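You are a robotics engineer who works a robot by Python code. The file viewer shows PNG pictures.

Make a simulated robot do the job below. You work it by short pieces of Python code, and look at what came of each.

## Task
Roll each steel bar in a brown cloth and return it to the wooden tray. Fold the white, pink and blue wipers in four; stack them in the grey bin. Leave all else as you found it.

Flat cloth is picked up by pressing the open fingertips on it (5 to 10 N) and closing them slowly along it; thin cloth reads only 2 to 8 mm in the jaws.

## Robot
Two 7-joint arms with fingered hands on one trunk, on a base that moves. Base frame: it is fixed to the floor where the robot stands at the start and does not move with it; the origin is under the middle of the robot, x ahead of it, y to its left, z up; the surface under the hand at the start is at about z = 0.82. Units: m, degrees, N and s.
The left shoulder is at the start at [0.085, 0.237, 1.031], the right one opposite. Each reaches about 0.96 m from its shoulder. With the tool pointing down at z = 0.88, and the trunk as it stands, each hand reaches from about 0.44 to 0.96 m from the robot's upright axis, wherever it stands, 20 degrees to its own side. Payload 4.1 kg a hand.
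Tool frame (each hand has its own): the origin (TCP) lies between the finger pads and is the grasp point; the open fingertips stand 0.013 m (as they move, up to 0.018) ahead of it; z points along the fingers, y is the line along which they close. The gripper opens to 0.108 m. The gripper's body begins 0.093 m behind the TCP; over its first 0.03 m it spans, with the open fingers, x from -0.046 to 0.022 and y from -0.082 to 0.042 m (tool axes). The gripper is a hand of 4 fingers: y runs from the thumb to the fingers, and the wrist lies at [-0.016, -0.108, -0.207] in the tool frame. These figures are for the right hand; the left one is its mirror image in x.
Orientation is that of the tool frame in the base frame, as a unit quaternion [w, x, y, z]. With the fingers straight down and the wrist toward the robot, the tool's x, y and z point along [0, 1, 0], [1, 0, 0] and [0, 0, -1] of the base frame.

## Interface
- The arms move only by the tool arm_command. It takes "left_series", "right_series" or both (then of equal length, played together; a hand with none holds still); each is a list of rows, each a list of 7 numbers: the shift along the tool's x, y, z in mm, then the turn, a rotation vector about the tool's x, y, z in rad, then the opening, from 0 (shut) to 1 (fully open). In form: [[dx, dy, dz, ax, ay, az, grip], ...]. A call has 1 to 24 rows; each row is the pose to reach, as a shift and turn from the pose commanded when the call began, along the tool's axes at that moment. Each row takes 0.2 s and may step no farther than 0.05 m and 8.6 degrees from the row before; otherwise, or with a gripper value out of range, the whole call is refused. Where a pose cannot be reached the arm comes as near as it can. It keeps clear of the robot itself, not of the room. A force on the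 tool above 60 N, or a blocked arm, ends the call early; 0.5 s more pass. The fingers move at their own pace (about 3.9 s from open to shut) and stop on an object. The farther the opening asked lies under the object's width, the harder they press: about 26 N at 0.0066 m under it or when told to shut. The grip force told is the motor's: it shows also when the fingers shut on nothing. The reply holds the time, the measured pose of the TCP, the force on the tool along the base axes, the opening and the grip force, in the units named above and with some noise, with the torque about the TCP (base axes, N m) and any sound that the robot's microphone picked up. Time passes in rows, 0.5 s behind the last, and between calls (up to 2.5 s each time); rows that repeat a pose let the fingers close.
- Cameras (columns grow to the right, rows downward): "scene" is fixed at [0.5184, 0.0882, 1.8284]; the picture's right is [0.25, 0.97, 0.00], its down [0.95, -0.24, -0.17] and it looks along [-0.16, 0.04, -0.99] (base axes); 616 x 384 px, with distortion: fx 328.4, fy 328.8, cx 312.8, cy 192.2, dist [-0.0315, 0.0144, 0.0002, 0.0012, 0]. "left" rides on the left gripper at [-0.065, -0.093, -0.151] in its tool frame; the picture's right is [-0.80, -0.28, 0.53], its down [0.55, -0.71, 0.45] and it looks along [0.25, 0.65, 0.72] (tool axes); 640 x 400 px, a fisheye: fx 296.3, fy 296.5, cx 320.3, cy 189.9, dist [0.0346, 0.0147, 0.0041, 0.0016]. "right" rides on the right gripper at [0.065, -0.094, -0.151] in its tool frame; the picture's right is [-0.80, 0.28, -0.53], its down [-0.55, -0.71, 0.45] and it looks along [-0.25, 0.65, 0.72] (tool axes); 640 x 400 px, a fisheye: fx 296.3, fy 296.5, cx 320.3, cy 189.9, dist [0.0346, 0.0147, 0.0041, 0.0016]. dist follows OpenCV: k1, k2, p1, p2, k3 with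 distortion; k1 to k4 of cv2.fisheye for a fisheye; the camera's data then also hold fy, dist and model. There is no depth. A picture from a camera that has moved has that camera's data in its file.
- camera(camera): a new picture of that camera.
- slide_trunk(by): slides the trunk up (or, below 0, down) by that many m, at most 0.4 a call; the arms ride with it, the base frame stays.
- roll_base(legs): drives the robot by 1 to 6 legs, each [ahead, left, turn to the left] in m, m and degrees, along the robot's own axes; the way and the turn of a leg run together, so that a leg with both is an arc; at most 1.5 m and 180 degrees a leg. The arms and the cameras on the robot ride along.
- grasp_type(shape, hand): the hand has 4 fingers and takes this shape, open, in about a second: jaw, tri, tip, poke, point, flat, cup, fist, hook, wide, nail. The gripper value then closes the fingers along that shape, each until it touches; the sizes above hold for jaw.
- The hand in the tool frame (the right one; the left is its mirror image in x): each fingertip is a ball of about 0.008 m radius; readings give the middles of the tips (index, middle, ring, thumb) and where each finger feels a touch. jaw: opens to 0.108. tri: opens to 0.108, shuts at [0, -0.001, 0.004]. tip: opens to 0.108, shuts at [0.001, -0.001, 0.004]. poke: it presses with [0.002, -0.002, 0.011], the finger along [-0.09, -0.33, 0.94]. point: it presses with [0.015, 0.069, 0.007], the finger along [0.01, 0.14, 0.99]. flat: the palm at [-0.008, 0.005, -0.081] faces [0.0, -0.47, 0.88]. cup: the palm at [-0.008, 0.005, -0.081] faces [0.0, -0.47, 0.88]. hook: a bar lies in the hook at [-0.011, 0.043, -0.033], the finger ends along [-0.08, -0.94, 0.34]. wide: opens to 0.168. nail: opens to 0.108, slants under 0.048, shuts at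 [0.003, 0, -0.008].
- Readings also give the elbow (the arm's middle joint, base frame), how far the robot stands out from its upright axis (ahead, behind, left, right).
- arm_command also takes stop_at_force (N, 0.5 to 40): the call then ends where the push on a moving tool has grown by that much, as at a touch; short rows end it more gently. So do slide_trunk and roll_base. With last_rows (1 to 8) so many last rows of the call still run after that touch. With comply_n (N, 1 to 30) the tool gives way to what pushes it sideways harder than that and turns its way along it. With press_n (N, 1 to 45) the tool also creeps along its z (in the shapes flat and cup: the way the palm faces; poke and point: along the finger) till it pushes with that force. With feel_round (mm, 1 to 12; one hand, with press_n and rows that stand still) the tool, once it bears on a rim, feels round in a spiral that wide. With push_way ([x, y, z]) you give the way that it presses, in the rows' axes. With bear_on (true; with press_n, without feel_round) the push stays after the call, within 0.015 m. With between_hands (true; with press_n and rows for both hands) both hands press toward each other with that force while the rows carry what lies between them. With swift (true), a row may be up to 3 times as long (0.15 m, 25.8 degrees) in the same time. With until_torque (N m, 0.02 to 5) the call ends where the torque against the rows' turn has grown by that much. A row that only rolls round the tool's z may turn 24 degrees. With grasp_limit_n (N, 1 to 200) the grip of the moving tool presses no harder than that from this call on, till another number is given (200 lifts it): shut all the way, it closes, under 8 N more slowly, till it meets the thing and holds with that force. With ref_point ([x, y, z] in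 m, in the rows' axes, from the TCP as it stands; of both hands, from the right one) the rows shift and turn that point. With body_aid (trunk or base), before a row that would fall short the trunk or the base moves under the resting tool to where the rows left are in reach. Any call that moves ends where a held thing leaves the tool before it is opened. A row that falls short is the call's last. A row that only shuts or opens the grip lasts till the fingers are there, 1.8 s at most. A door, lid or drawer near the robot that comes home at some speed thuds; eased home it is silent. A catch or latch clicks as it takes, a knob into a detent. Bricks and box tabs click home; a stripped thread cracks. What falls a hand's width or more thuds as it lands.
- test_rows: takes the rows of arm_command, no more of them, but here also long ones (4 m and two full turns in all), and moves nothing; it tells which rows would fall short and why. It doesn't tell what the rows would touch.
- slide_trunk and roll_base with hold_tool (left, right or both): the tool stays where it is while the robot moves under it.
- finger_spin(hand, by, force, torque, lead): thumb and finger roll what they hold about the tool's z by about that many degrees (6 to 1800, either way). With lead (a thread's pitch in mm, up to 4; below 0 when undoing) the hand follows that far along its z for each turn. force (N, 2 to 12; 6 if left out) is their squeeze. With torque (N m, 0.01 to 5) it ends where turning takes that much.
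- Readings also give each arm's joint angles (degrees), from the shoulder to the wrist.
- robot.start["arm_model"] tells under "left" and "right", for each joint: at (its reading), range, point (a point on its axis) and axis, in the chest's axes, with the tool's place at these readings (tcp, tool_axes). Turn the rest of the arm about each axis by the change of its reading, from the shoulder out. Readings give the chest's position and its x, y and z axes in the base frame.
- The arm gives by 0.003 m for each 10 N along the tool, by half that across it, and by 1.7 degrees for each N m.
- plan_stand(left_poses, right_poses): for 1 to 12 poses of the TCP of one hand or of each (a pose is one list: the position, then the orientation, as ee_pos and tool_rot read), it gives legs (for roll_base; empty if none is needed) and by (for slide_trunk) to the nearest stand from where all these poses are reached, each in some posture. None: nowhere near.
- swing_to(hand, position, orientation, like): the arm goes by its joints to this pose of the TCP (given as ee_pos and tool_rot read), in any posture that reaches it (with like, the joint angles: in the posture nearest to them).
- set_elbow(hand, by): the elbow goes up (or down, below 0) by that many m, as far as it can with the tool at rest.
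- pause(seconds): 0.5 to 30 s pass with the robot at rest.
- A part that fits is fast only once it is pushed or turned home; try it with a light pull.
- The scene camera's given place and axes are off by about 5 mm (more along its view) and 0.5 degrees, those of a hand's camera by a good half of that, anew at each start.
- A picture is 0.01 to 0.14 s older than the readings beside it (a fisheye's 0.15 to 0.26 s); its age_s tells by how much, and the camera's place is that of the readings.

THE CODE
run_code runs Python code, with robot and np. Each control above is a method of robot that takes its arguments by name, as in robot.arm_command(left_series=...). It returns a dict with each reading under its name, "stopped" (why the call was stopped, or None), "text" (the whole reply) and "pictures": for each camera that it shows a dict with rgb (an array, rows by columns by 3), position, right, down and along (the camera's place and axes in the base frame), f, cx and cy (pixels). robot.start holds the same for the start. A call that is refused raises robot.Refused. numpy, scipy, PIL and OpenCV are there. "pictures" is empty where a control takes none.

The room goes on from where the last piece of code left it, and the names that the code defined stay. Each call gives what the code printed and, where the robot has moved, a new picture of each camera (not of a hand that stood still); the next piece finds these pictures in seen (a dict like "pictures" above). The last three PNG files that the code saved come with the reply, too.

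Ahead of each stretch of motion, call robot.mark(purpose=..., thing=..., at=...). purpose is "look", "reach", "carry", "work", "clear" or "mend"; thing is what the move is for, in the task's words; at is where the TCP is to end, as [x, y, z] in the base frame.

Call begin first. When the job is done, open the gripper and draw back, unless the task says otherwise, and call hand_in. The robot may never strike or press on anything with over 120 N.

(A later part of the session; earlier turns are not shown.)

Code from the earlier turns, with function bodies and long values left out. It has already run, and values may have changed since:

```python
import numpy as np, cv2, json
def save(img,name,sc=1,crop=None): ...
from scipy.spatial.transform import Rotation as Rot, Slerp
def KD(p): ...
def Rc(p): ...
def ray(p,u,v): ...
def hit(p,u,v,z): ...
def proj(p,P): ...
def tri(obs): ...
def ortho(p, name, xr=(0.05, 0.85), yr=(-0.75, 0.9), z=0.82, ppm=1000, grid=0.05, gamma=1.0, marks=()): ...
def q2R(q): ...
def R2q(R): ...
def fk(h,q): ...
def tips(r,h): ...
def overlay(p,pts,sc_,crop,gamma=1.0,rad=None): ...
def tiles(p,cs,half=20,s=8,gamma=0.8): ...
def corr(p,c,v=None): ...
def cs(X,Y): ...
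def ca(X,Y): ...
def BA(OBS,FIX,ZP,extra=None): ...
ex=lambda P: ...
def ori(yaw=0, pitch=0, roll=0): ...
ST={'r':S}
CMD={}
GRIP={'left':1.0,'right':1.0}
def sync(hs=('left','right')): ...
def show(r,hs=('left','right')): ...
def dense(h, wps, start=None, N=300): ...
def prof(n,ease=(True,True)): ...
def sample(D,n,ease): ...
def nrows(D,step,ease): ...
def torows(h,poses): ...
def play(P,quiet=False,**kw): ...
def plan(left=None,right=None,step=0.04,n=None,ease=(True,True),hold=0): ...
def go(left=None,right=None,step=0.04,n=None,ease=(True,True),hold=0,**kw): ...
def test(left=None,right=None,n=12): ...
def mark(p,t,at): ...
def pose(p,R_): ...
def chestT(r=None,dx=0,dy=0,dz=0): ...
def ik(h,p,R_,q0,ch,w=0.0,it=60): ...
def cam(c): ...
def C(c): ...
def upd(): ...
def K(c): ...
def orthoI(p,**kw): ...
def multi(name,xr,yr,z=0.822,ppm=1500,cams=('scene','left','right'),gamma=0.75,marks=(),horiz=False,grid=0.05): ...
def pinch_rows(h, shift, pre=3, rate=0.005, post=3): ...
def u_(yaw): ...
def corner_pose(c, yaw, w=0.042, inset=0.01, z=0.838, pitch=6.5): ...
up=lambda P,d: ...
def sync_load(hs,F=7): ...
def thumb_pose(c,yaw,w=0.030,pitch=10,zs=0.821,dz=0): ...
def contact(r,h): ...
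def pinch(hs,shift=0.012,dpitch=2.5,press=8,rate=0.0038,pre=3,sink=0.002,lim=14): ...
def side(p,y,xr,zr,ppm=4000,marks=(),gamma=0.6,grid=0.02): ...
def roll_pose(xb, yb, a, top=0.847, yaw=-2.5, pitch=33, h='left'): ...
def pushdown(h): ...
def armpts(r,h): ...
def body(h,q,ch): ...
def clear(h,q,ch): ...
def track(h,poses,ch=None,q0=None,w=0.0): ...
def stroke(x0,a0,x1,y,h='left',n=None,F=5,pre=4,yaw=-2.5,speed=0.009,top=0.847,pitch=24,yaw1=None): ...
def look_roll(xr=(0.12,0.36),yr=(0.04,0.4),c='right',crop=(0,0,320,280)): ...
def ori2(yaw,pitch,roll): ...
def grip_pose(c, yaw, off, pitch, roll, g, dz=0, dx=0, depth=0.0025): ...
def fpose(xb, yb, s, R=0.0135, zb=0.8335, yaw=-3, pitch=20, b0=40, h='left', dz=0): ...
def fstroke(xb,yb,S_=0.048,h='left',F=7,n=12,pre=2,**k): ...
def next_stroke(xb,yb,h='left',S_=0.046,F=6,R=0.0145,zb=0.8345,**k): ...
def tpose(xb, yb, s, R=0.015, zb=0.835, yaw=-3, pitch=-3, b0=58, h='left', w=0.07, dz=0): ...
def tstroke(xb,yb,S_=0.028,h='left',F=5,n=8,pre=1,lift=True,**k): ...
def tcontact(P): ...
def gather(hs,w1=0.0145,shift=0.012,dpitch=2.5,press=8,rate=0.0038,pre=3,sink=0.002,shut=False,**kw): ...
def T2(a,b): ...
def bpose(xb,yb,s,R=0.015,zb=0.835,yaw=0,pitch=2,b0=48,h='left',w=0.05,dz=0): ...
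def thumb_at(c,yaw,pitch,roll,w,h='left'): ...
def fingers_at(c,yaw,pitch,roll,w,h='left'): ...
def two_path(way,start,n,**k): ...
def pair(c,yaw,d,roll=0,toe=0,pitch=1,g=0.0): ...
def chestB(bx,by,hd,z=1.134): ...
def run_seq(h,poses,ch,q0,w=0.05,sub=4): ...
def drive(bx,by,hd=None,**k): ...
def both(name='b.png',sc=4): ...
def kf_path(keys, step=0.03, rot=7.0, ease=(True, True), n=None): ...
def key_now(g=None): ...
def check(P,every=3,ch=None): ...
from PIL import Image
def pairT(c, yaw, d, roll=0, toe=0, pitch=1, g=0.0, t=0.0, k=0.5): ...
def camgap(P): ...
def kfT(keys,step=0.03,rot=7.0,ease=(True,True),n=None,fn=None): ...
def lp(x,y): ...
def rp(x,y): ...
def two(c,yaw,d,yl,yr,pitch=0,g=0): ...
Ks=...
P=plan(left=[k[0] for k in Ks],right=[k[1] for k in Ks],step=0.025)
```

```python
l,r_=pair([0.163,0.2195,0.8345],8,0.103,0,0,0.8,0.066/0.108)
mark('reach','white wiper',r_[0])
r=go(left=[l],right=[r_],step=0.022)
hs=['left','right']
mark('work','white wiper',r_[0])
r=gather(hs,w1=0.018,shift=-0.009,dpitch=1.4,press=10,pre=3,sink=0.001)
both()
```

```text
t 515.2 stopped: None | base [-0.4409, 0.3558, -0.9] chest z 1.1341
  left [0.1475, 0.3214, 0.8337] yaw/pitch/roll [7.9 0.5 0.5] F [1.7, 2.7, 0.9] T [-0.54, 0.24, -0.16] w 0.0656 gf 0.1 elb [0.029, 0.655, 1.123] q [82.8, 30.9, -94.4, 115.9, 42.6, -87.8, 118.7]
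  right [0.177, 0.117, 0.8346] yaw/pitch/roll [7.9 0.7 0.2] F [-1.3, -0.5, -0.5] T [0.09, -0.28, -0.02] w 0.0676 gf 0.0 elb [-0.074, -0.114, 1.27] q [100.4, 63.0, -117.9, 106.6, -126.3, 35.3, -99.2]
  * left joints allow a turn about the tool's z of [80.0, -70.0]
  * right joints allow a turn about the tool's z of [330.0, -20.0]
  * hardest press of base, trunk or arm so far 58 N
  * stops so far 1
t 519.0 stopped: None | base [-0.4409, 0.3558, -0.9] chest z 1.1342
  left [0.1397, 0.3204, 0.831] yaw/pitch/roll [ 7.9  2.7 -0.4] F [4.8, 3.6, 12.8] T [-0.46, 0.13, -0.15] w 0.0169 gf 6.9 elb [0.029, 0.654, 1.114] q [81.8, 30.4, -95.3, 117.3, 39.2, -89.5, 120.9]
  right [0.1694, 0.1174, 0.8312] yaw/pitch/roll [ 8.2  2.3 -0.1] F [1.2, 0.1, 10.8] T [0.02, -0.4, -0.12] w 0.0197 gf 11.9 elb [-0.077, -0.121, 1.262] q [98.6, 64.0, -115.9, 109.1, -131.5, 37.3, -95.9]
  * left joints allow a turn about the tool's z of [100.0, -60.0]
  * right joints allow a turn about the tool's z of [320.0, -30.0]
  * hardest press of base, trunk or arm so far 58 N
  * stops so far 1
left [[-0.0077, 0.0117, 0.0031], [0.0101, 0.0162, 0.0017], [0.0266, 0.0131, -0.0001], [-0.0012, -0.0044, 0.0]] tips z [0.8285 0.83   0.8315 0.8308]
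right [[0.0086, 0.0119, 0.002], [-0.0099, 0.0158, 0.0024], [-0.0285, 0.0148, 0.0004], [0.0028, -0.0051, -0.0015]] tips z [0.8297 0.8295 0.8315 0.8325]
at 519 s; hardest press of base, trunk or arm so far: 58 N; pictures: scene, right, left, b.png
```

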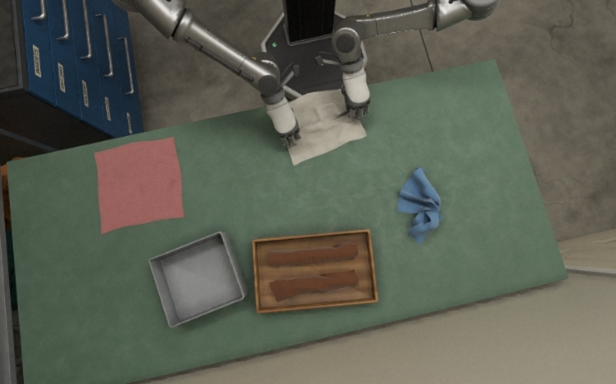

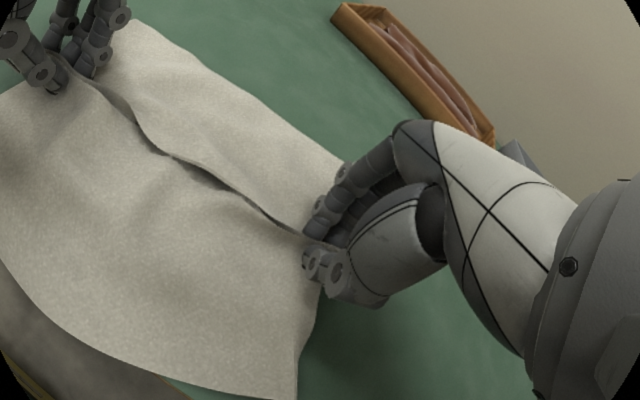

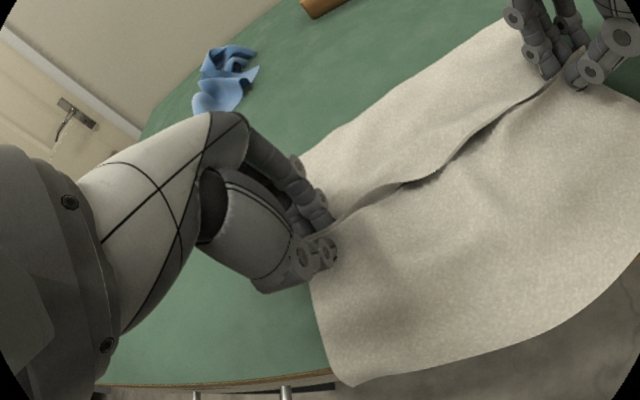

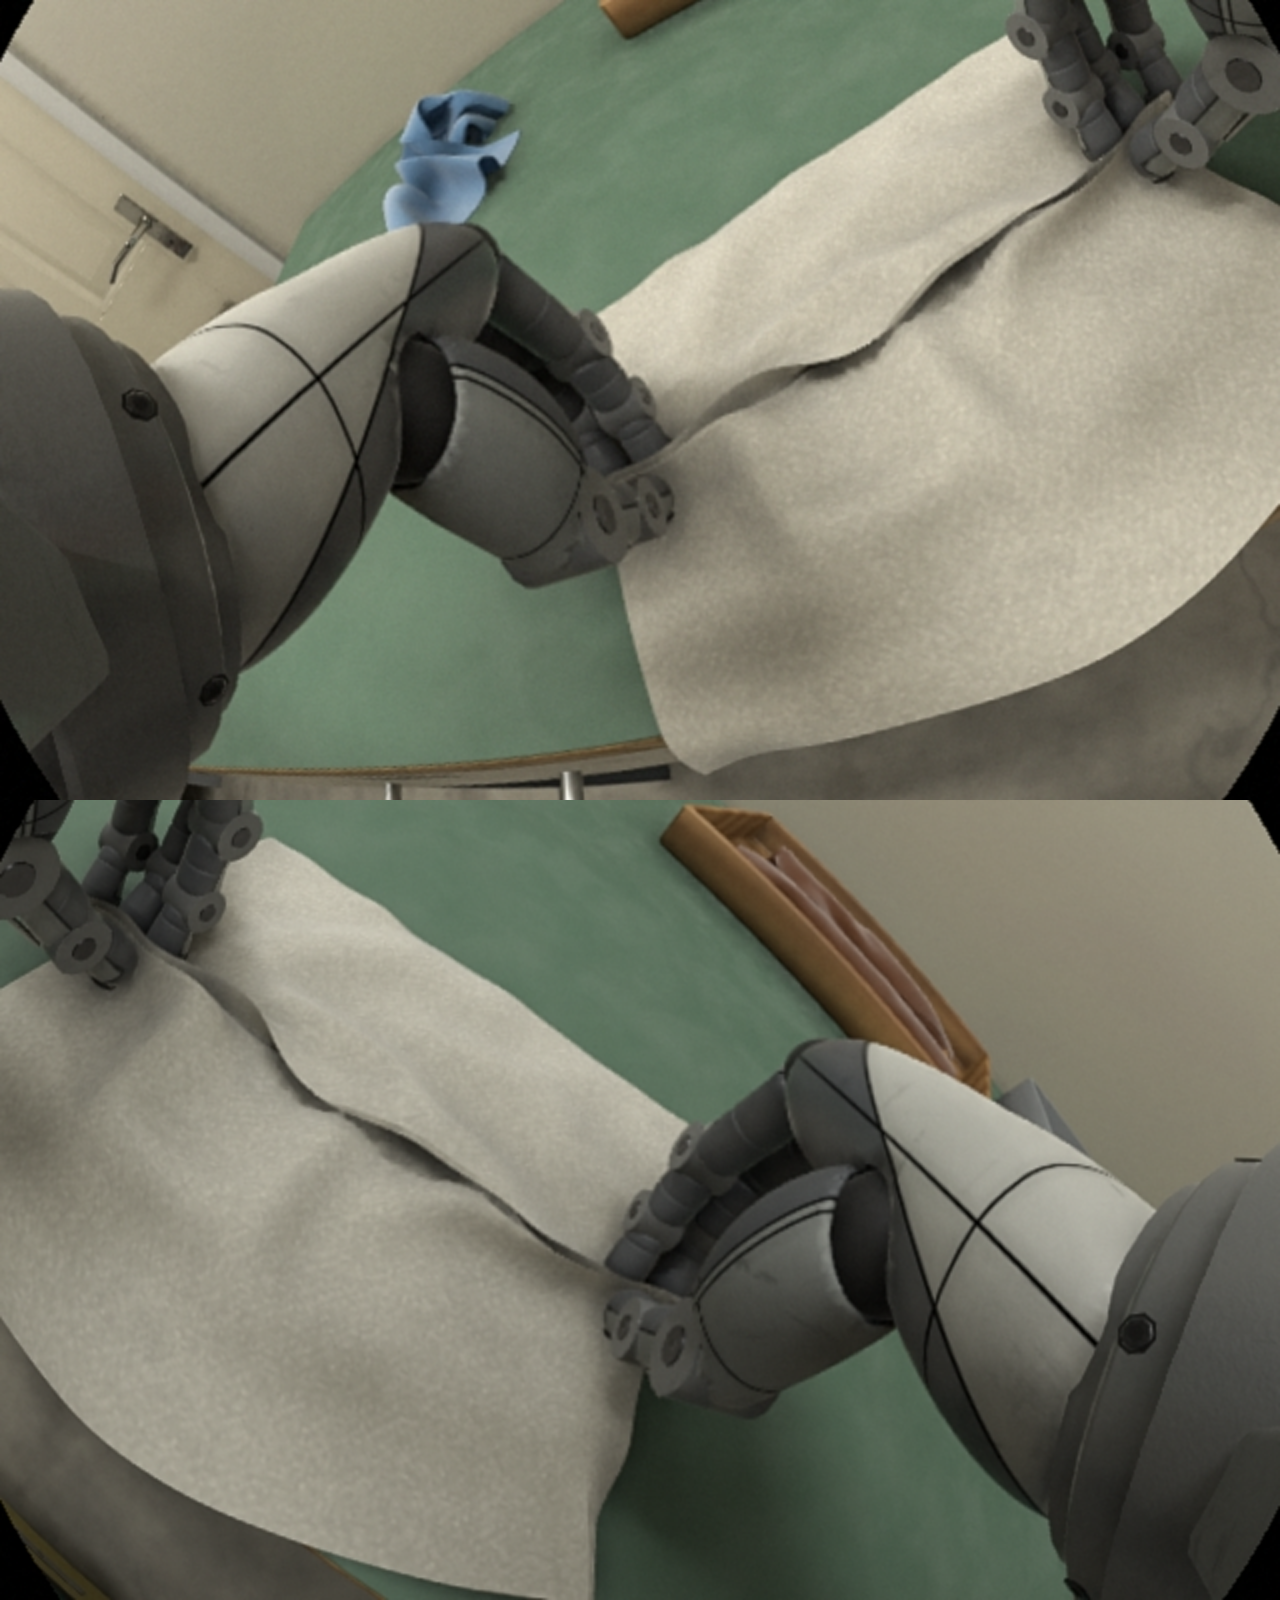

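```python
a=overlay(K('left'),[],8,(270,170,430,290),0.7)
b=overlay(K('left'),[],8,(480,20,640,130),0.7)
Image.fromarray(np.vstack([a,b])).save('a.png')
a=overlay(K('right'),[],8,(10,20,170,150),0.7)
b=overlay(K('right'),[],8,(230,190,390,310),0.7)
Image.fromarray(np.vstack([a,b])).save('c.png')
multi('m.png',(0.0,0.33),(0.05,0.39),z=0.823,ppm=1500,horiz=True)
```

```text
at 519 s; hardest press of base, trunk or arm so far: 58 N; pictures: a.png, c.png, m.png
```

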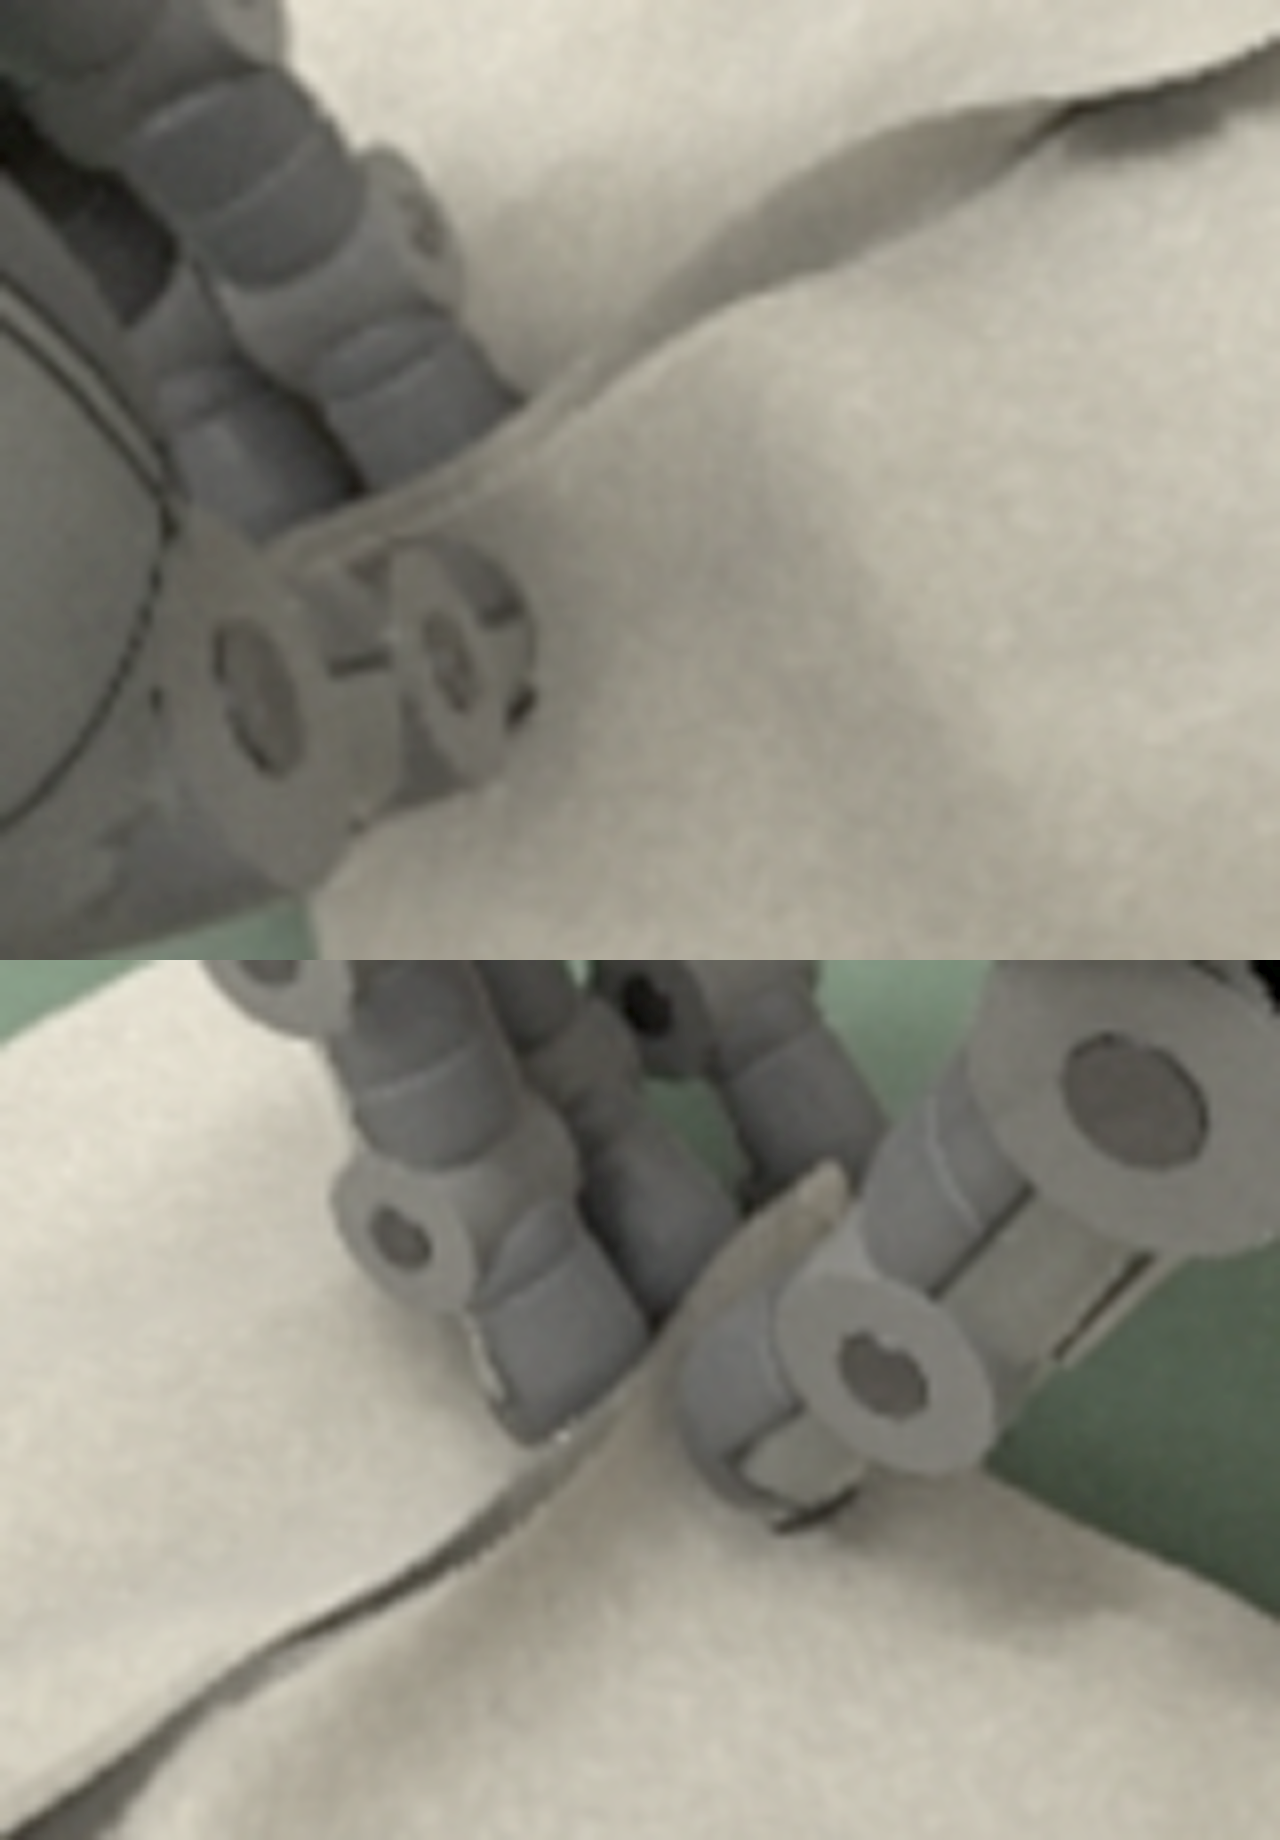

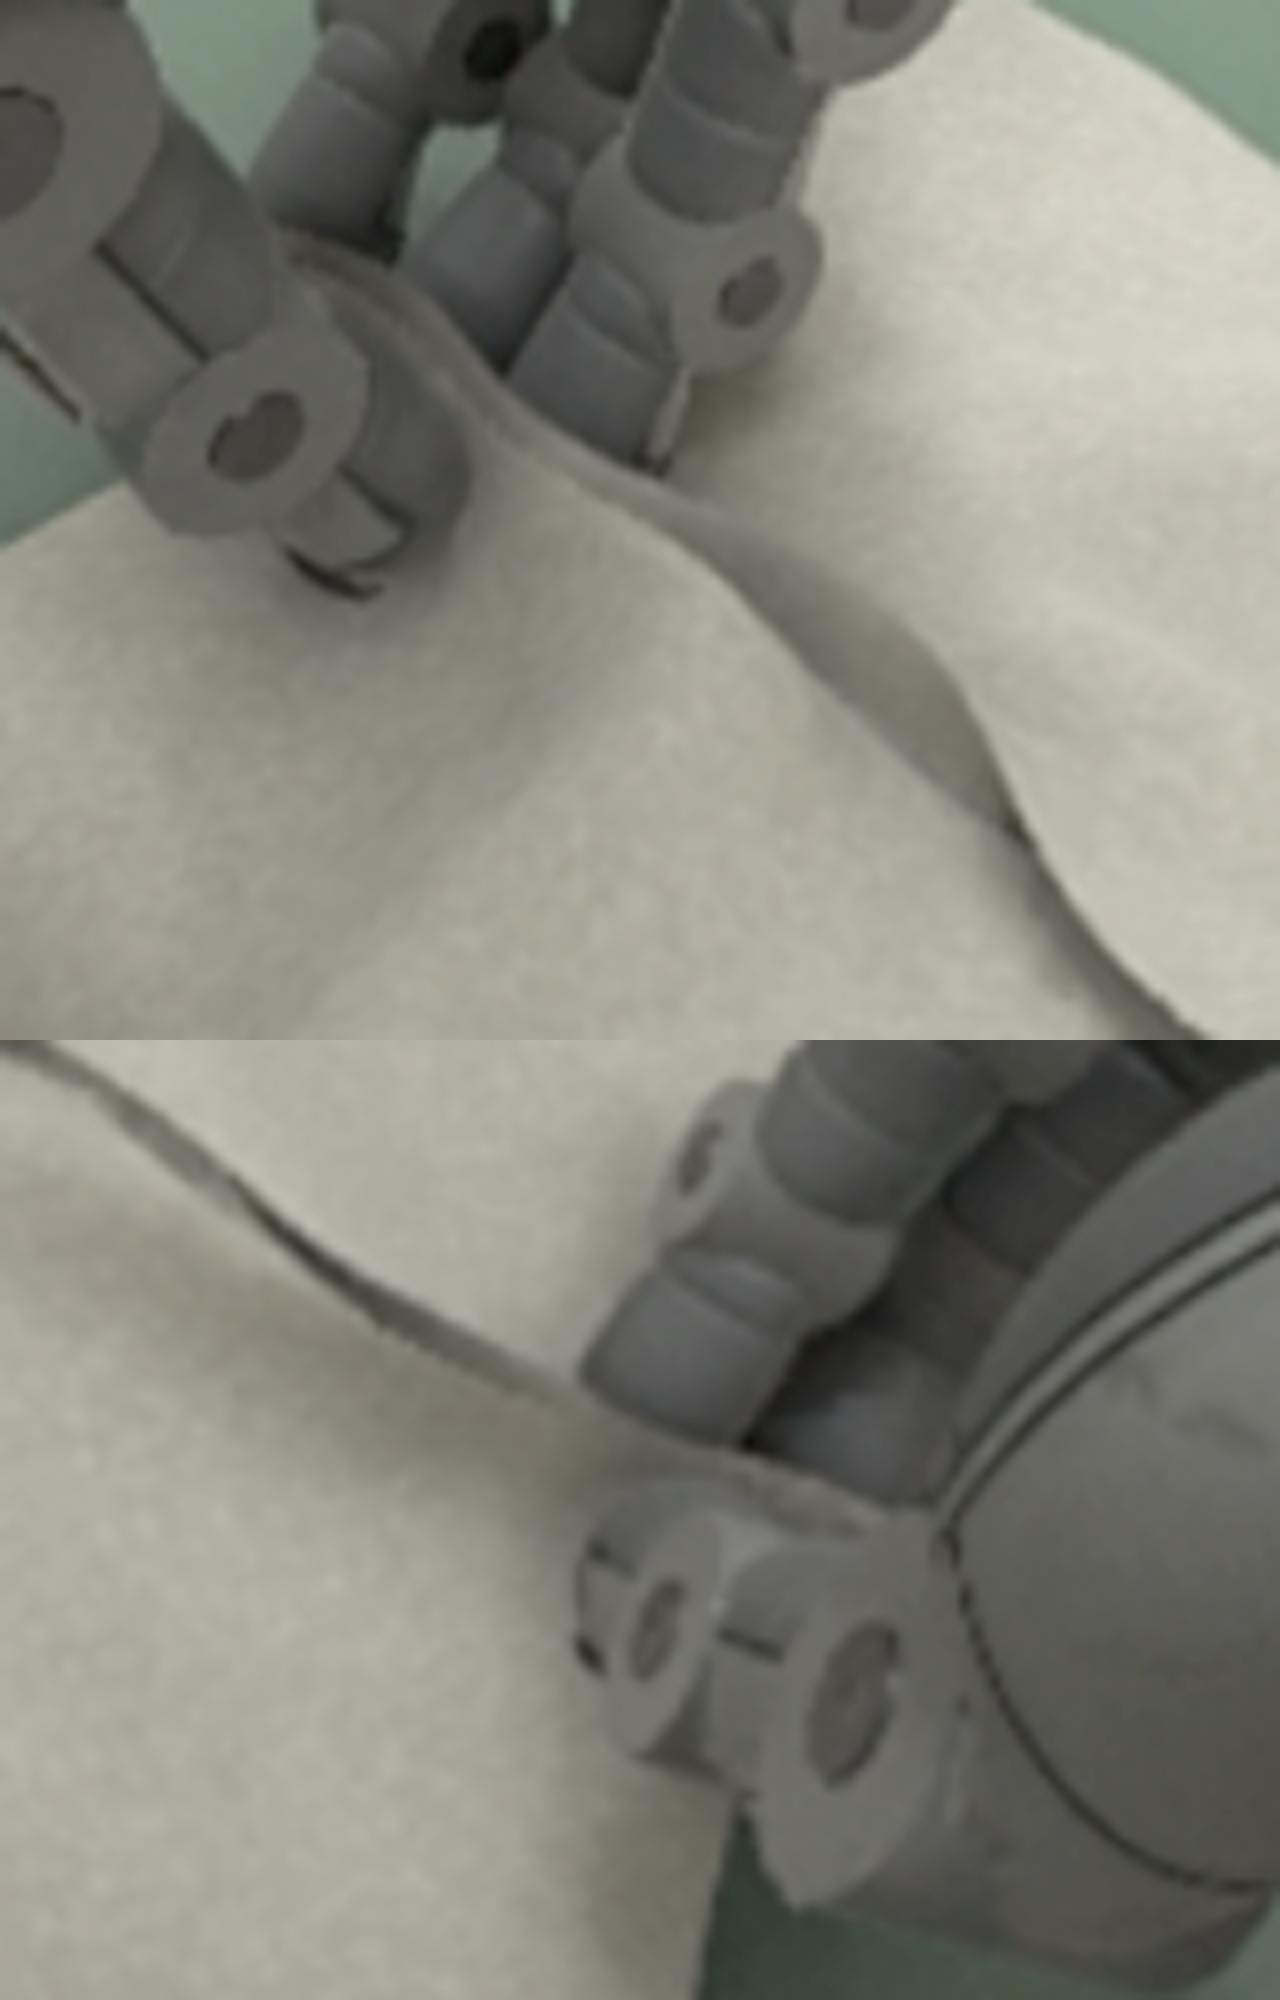

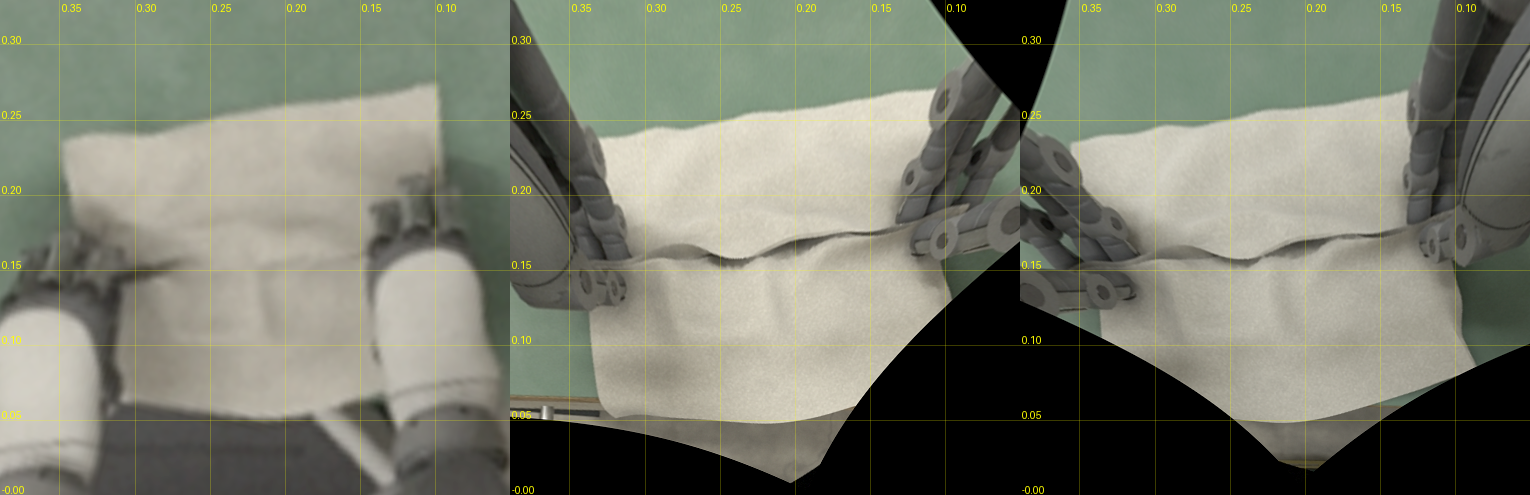

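```python
def stroke_rows(h,start,w1,shift,dpitch,rate=0.0038,sink=0.0):
    p,R_,g0=start; u=R_[:,1]*[1,1,0]; u/=np.linalg.norm(u); ax=np.cross(u,[0,0,1.])
    n=max(int(np.ceil(abs(g0*0.108-w1)/rate)),1); rows=[]
    for i in range(1,n+1):
        s=i/n; rows.append((p+u*shift*s-[0,0,sink*s],Rot.from_rotvec(ax*np.radians(dpitch*s)).as_matrix()@R_,g0+(w1/0.108-g0)*s))
    return rows
def stroke(hs,w1,shift,dpitch=0,press=8,pre=0,rate=0.0038,sink=0.0,**kw):
    P={h:[(*CMD[h],GRIP[h])]*pre+stroke_rows(h,(*CMD[h],GRIP[h]),w1,shift,dpitch,rate,sink) for h in hs}
    r=play(P,press_n=press,**kw); sync_load(hs,press-1)
    for h in hs: print(h,r[h+'_fingertips'],'tips',tips(r,h).round(4).tolist())
    return r
for h in hs: print(tips(ST['r'],h).round(4).tolist())
mark('mend','white wiper',CMD['right'][0]+[0.02,0,0])
r=stroke(hs,0.046,0.018,-1.0,press=8)
both()
```

```text
[[0.1525, 0.3144, 0.8285], [0.1544, 0.3326, 0.83], [0.149, 0.3485, 0.8315], [0.1355, 0.3186, 0.8308]]
[[0.18, 0.1276, 0.8297], [0.1865, 0.1099, 0.8295], [0.1881, 0.0913, 0.8315], [0.1639, 0.1194, 0.8325]]
t 521.5 stopped: None | base [-0.4412, 0.3558, -1.0] chest z 1.1338
  left [0.1548, 0.3219, 0.8326] yaw/pitch/roll [7.9 0.7 0. ] F [0.9, 1.7, 5.3] T [-0.42, 0.35, -0.12] w 0.0427 gf 11.0 elb [0.029, 0.656, 1.118] q [82.0, 30.9, -93.9, 114.4, 42.0, -86.9, 117.4]
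  right [0.1838, 0.1195, 0.833] yaw/pitch/roll [8.2 0.6 0.2] F [-1.6, 1.0, 6.1] T [-0.15, 0.16, -0.01] w 0.0404 gf 10.4 elb [-0.069, -0.109, 1.267] q [100.2, 61.9, -118.1, 104.2, -124.4, 33.9, -101.2]
  * left joints allow a turn about the tool's z of [80.0, -70.0]
  * right joints allow a turn about the tool's z of [320.0, -20.0]
  * hardest press of base, trunk or arm so far 58 N
  * stops so far 1
left [[-0.0084, 0.0218, 0.0031], [0.011, 0.0307, 0.0032], [0.0276, 0.0275, 0.0015], [0.0025, -0.025, 0.0021]] tips [[0.1776, 0.3166, 0.8298], [0.1837, 0.337, 0.8298], [0.1783, 0.353, 0.8315], [0.1297, 0.321, 0.8302]]
right [[0.0076, 0.0203, 0.0023], [-0.0093, 0.0282, 0.0023], [-0.0281, 0.026, 0.0], [-0.0011, -0.0222, 0.0015]] tips [[0.2028, 0.1299, 0.8309], [0.2131, 0.1143, 0.831], [0.2135, 0.0954, 0.8332], [0.162, 0.1153, 0.8313]]
at 522 s; hardest press of base, trunk or arm so far: 58 N; pictures: scene, right, left, b.png
```

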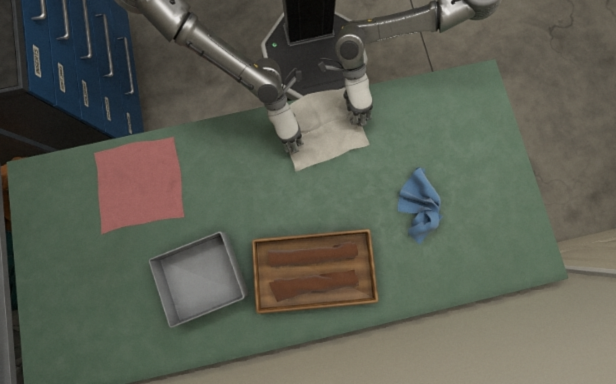

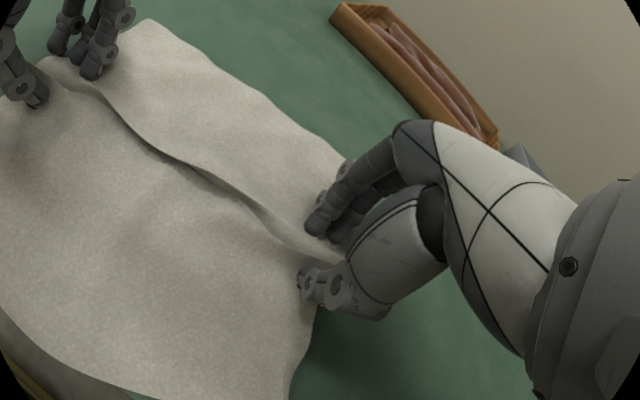

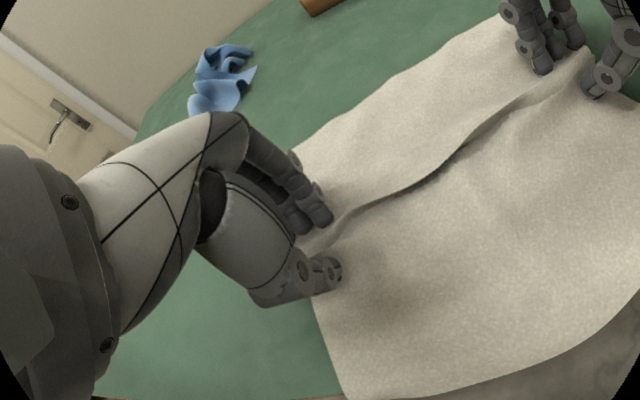

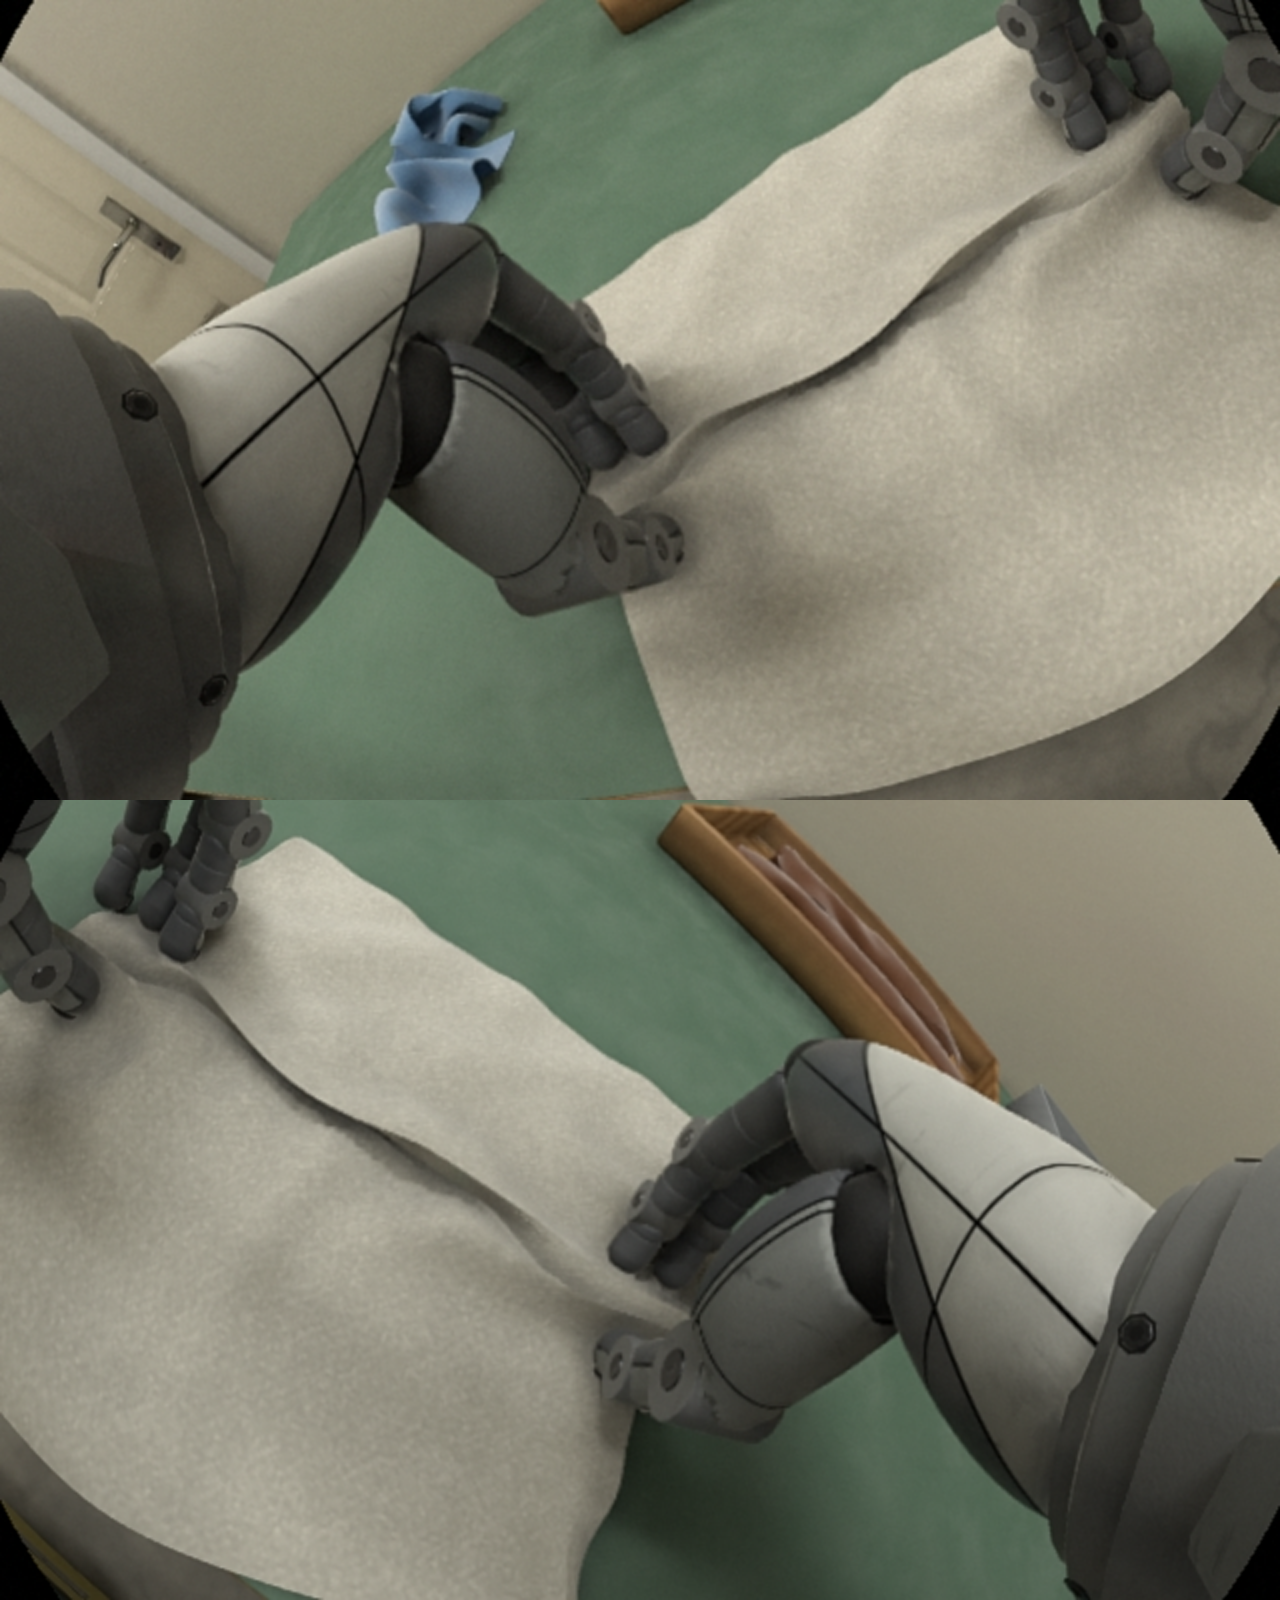

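```python
mark('work','white wiper',CMD['right'][0]+[-0.018,0,0])
r=stroke(hs,0.018,-0.018,1.2,press=8,pre=1)
both()
```

```text
t 524.7 stopped: None | base [-0.4409, 0.3558, -0.9] chest z 1.1342
  left [0.1391, 0.32, 0.8309] yaw/pitch/roll [7.9 2.5 0.1] F [1.8, 2.1, 7.8] T [-0.26, 0.1, 0.01] w 0.0179 gf 7.8 elb [0.029, 0.653, 1.112] q [81.4, 30.2, -94.7, 117.3, 39.4, -90.2, 120.3]
  right [0.1691, 0.1172, 0.8312] yaw/pitch/roll [8.  2.7 0.1] F [2.3, -1.0, 9.0] T [0.22, -0.16, 0.02] w 0.018 gf 8.1 elb [-0.078, -0.124, 1.26] q [98.0, 64.4, -115.1, 109.6, -132.4, 37.9, -95.3]
  * left joints allow a turn about the tool's z of [100.0, -60.0]
  * right joints allow a turn about the tool's z of [320.0, -30.0]
  * hardest press of base, trunk or arm so far 58 N
  * stops so far 1
left [[-0.008, 0.0132, 0.0021], [0.0104, 0.0149, 0.0023], [0.0271, 0.0142, 0.0002], [-0.0025, -0.0034, -0.0016]] tips [[0.1533, 0.3139, 0.8294], [0.1525, 0.3324, 0.8293], [0.1495, 0.3488, 0.8314], [0.136, 0.317, 0.8323]]
right [[0.0078, 0.0124, 0.0033], [-0.0092, 0.015, 0.0018], [-0.0281, 0.0134, -0.0005], [0.0024, -0.0062, -0.0008]] tips [[0.1804, 0.1267, 0.8285], [0.1853, 0.1102, 0.8301], [0.1863, 0.0912, 0.8323], [0.1626, 0.1187, 0.8317]]
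at 525 s; hardest press of base, trunk or arm so far: 58 N; pictures: scene, right, left, b.png
```

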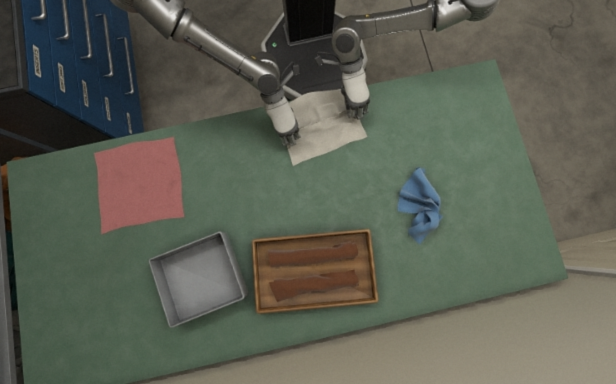

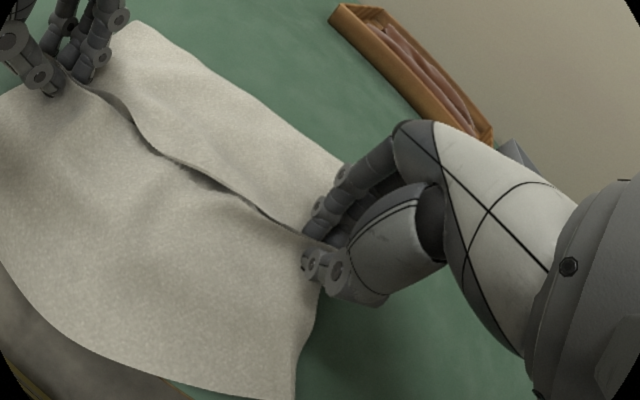

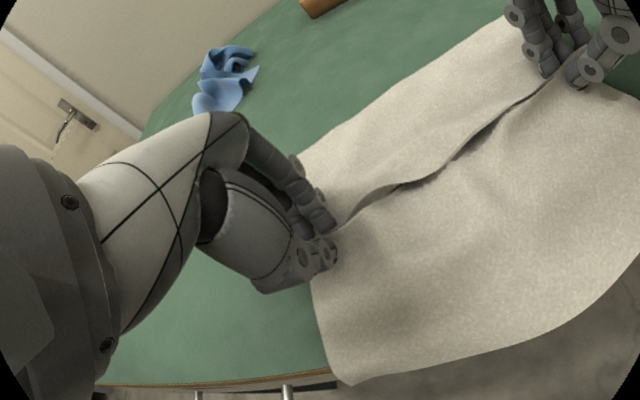

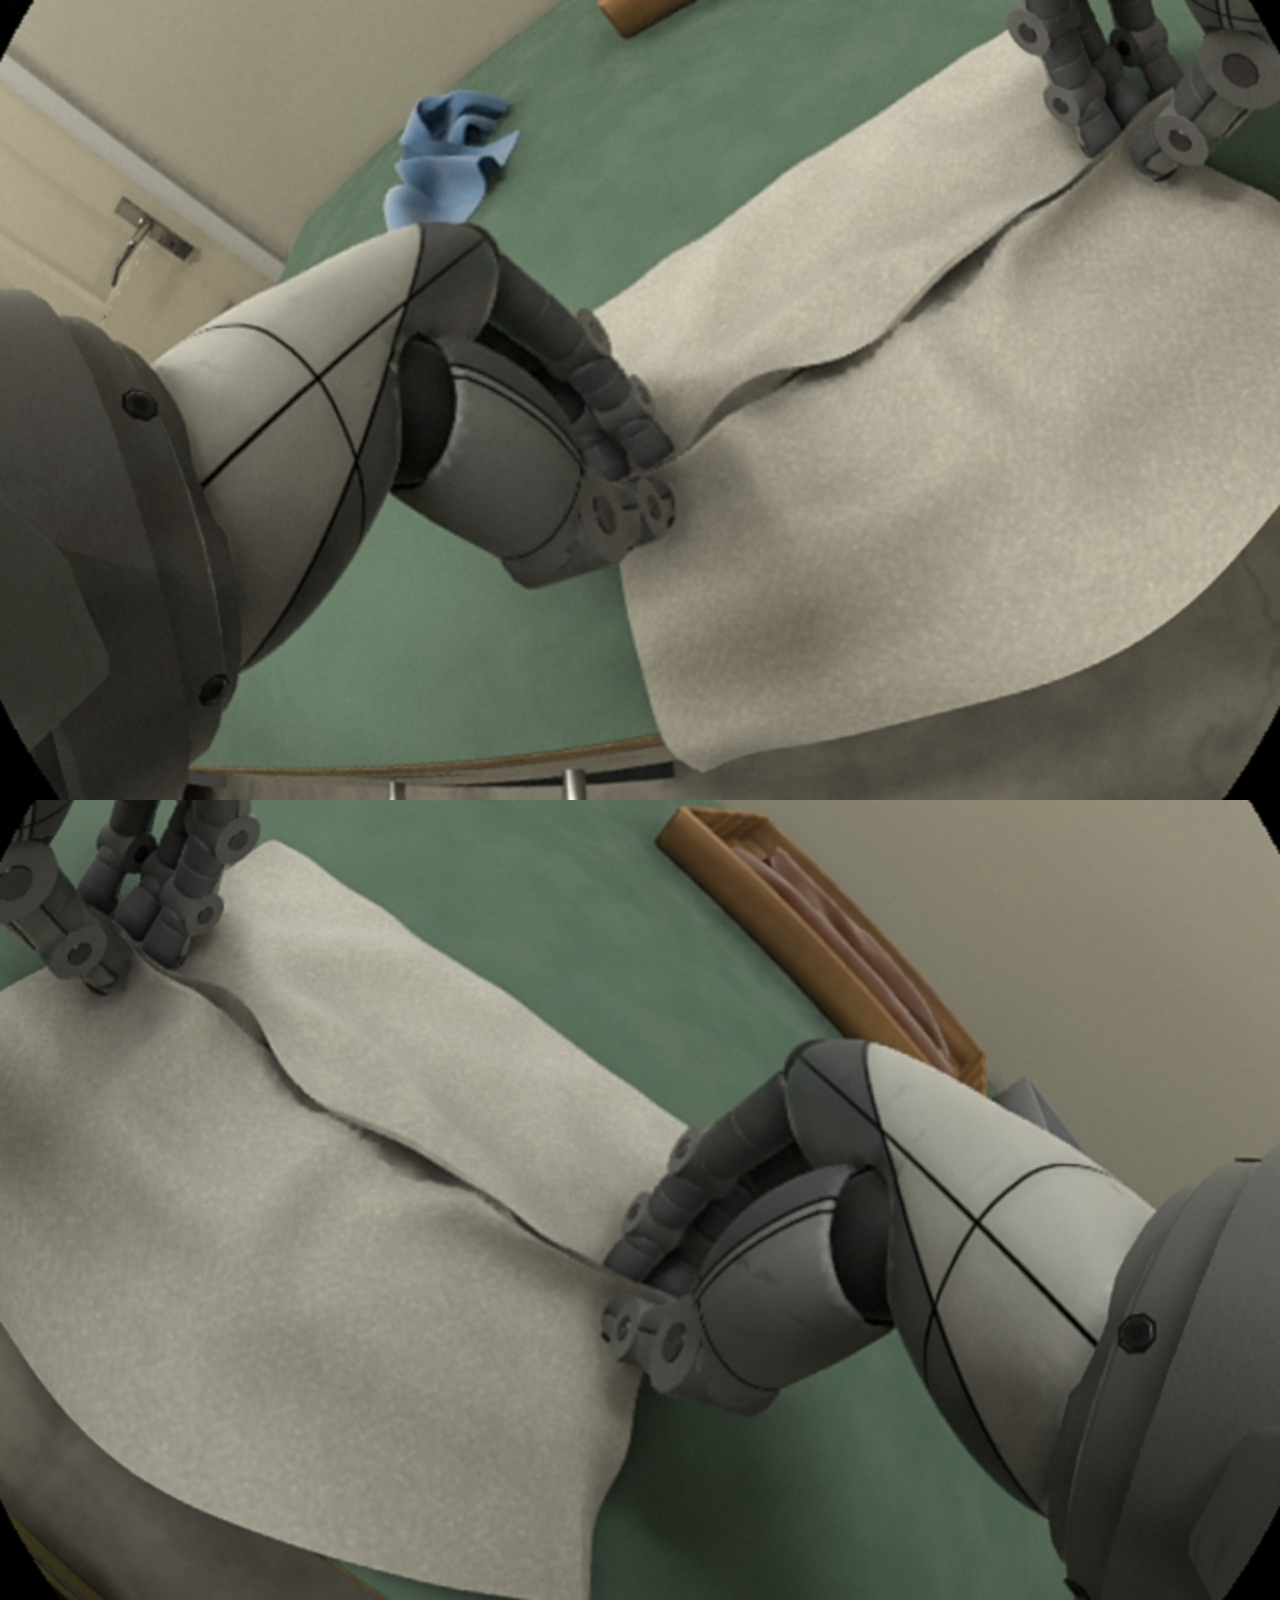

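```python
mark('mend','white wiper',CMD['right'][0]+[0.012,0,0])
r=stroke(hs,0.076,0.012,-1.6,press=8)
c=(CMD['left'][0]+CMD['right'][0])/2; print(c)
both(); multi('m.png',(0.0,0.33),(0.05,0.39),z=0.823,ppm=1500,horiz=True)
```

```text
t 529.0 stopped: None | base [-0.4409, 0.3558, -0.9] chest z 1.134
  left [0.1507, 0.3213, 0.8331] yaw/pitch/roll [8.  0.4 0.2] F [2.3, 3.3, 8.6] T [-0.54, 0.23, -0.21] w 0.0761 gf 0.1 elb [0.029, 0.656, 1.115] q [81.7, 30.8, -93.3, 115.1, 42.1, -88.1, 117.5]
  right [0.1798, 0.1187, 0.8329] yaw/pitch/roll [8.2 0.8 0.1] F [-2.5, 0.6, 6.8] T [0.0, -0.18, -0.1] w 0.078 gf 0.0 elb [-0.071, -0.113, 1.266] q [99.7, 62.6, -117.3, 105.6, -125.7, 35.0, -100.4]
  * left joints allow a turn about the tool's z of [80.0, -70.0]
  * right joints allow a turn about the tool's z of [320.0, -20.0]
  * hardest press of base, trunk or arm so far 58 N
  * stops so far 1
left [[-0.0085, 0.0456, 0.0039], [0.01, 0.0484, 0.0043], [0.0286, 0.0458, -0.0001], [0.0048, -0.0425, 0.004]] tips [[0.1971, 0.3193, 0.8295], [0.1973, 0.338, 0.8292], [0.1921, 0.356, 0.8336], [0.108, 0.3201, 0.8288]]
right [[0.009, 0.0455, 0.0051], [-0.0095, 0.0418, 0.0041], [-0.0281, 0.0451, 0.0], [-0.0058, -0.0511, 0.0022]] tips [[0.2236, 0.1341, 0.8285], [0.2226, 0.1153, 0.8294], [0.2284, 0.0973, 0.8335], [0.1301, 0.1057, 0.83]]
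[0.16525 0.22    0.8309 ]
at 531 s; hardest press of base, trunk or arm so far: 58 N; pictures: scene, right, left, b.png, m.png
```

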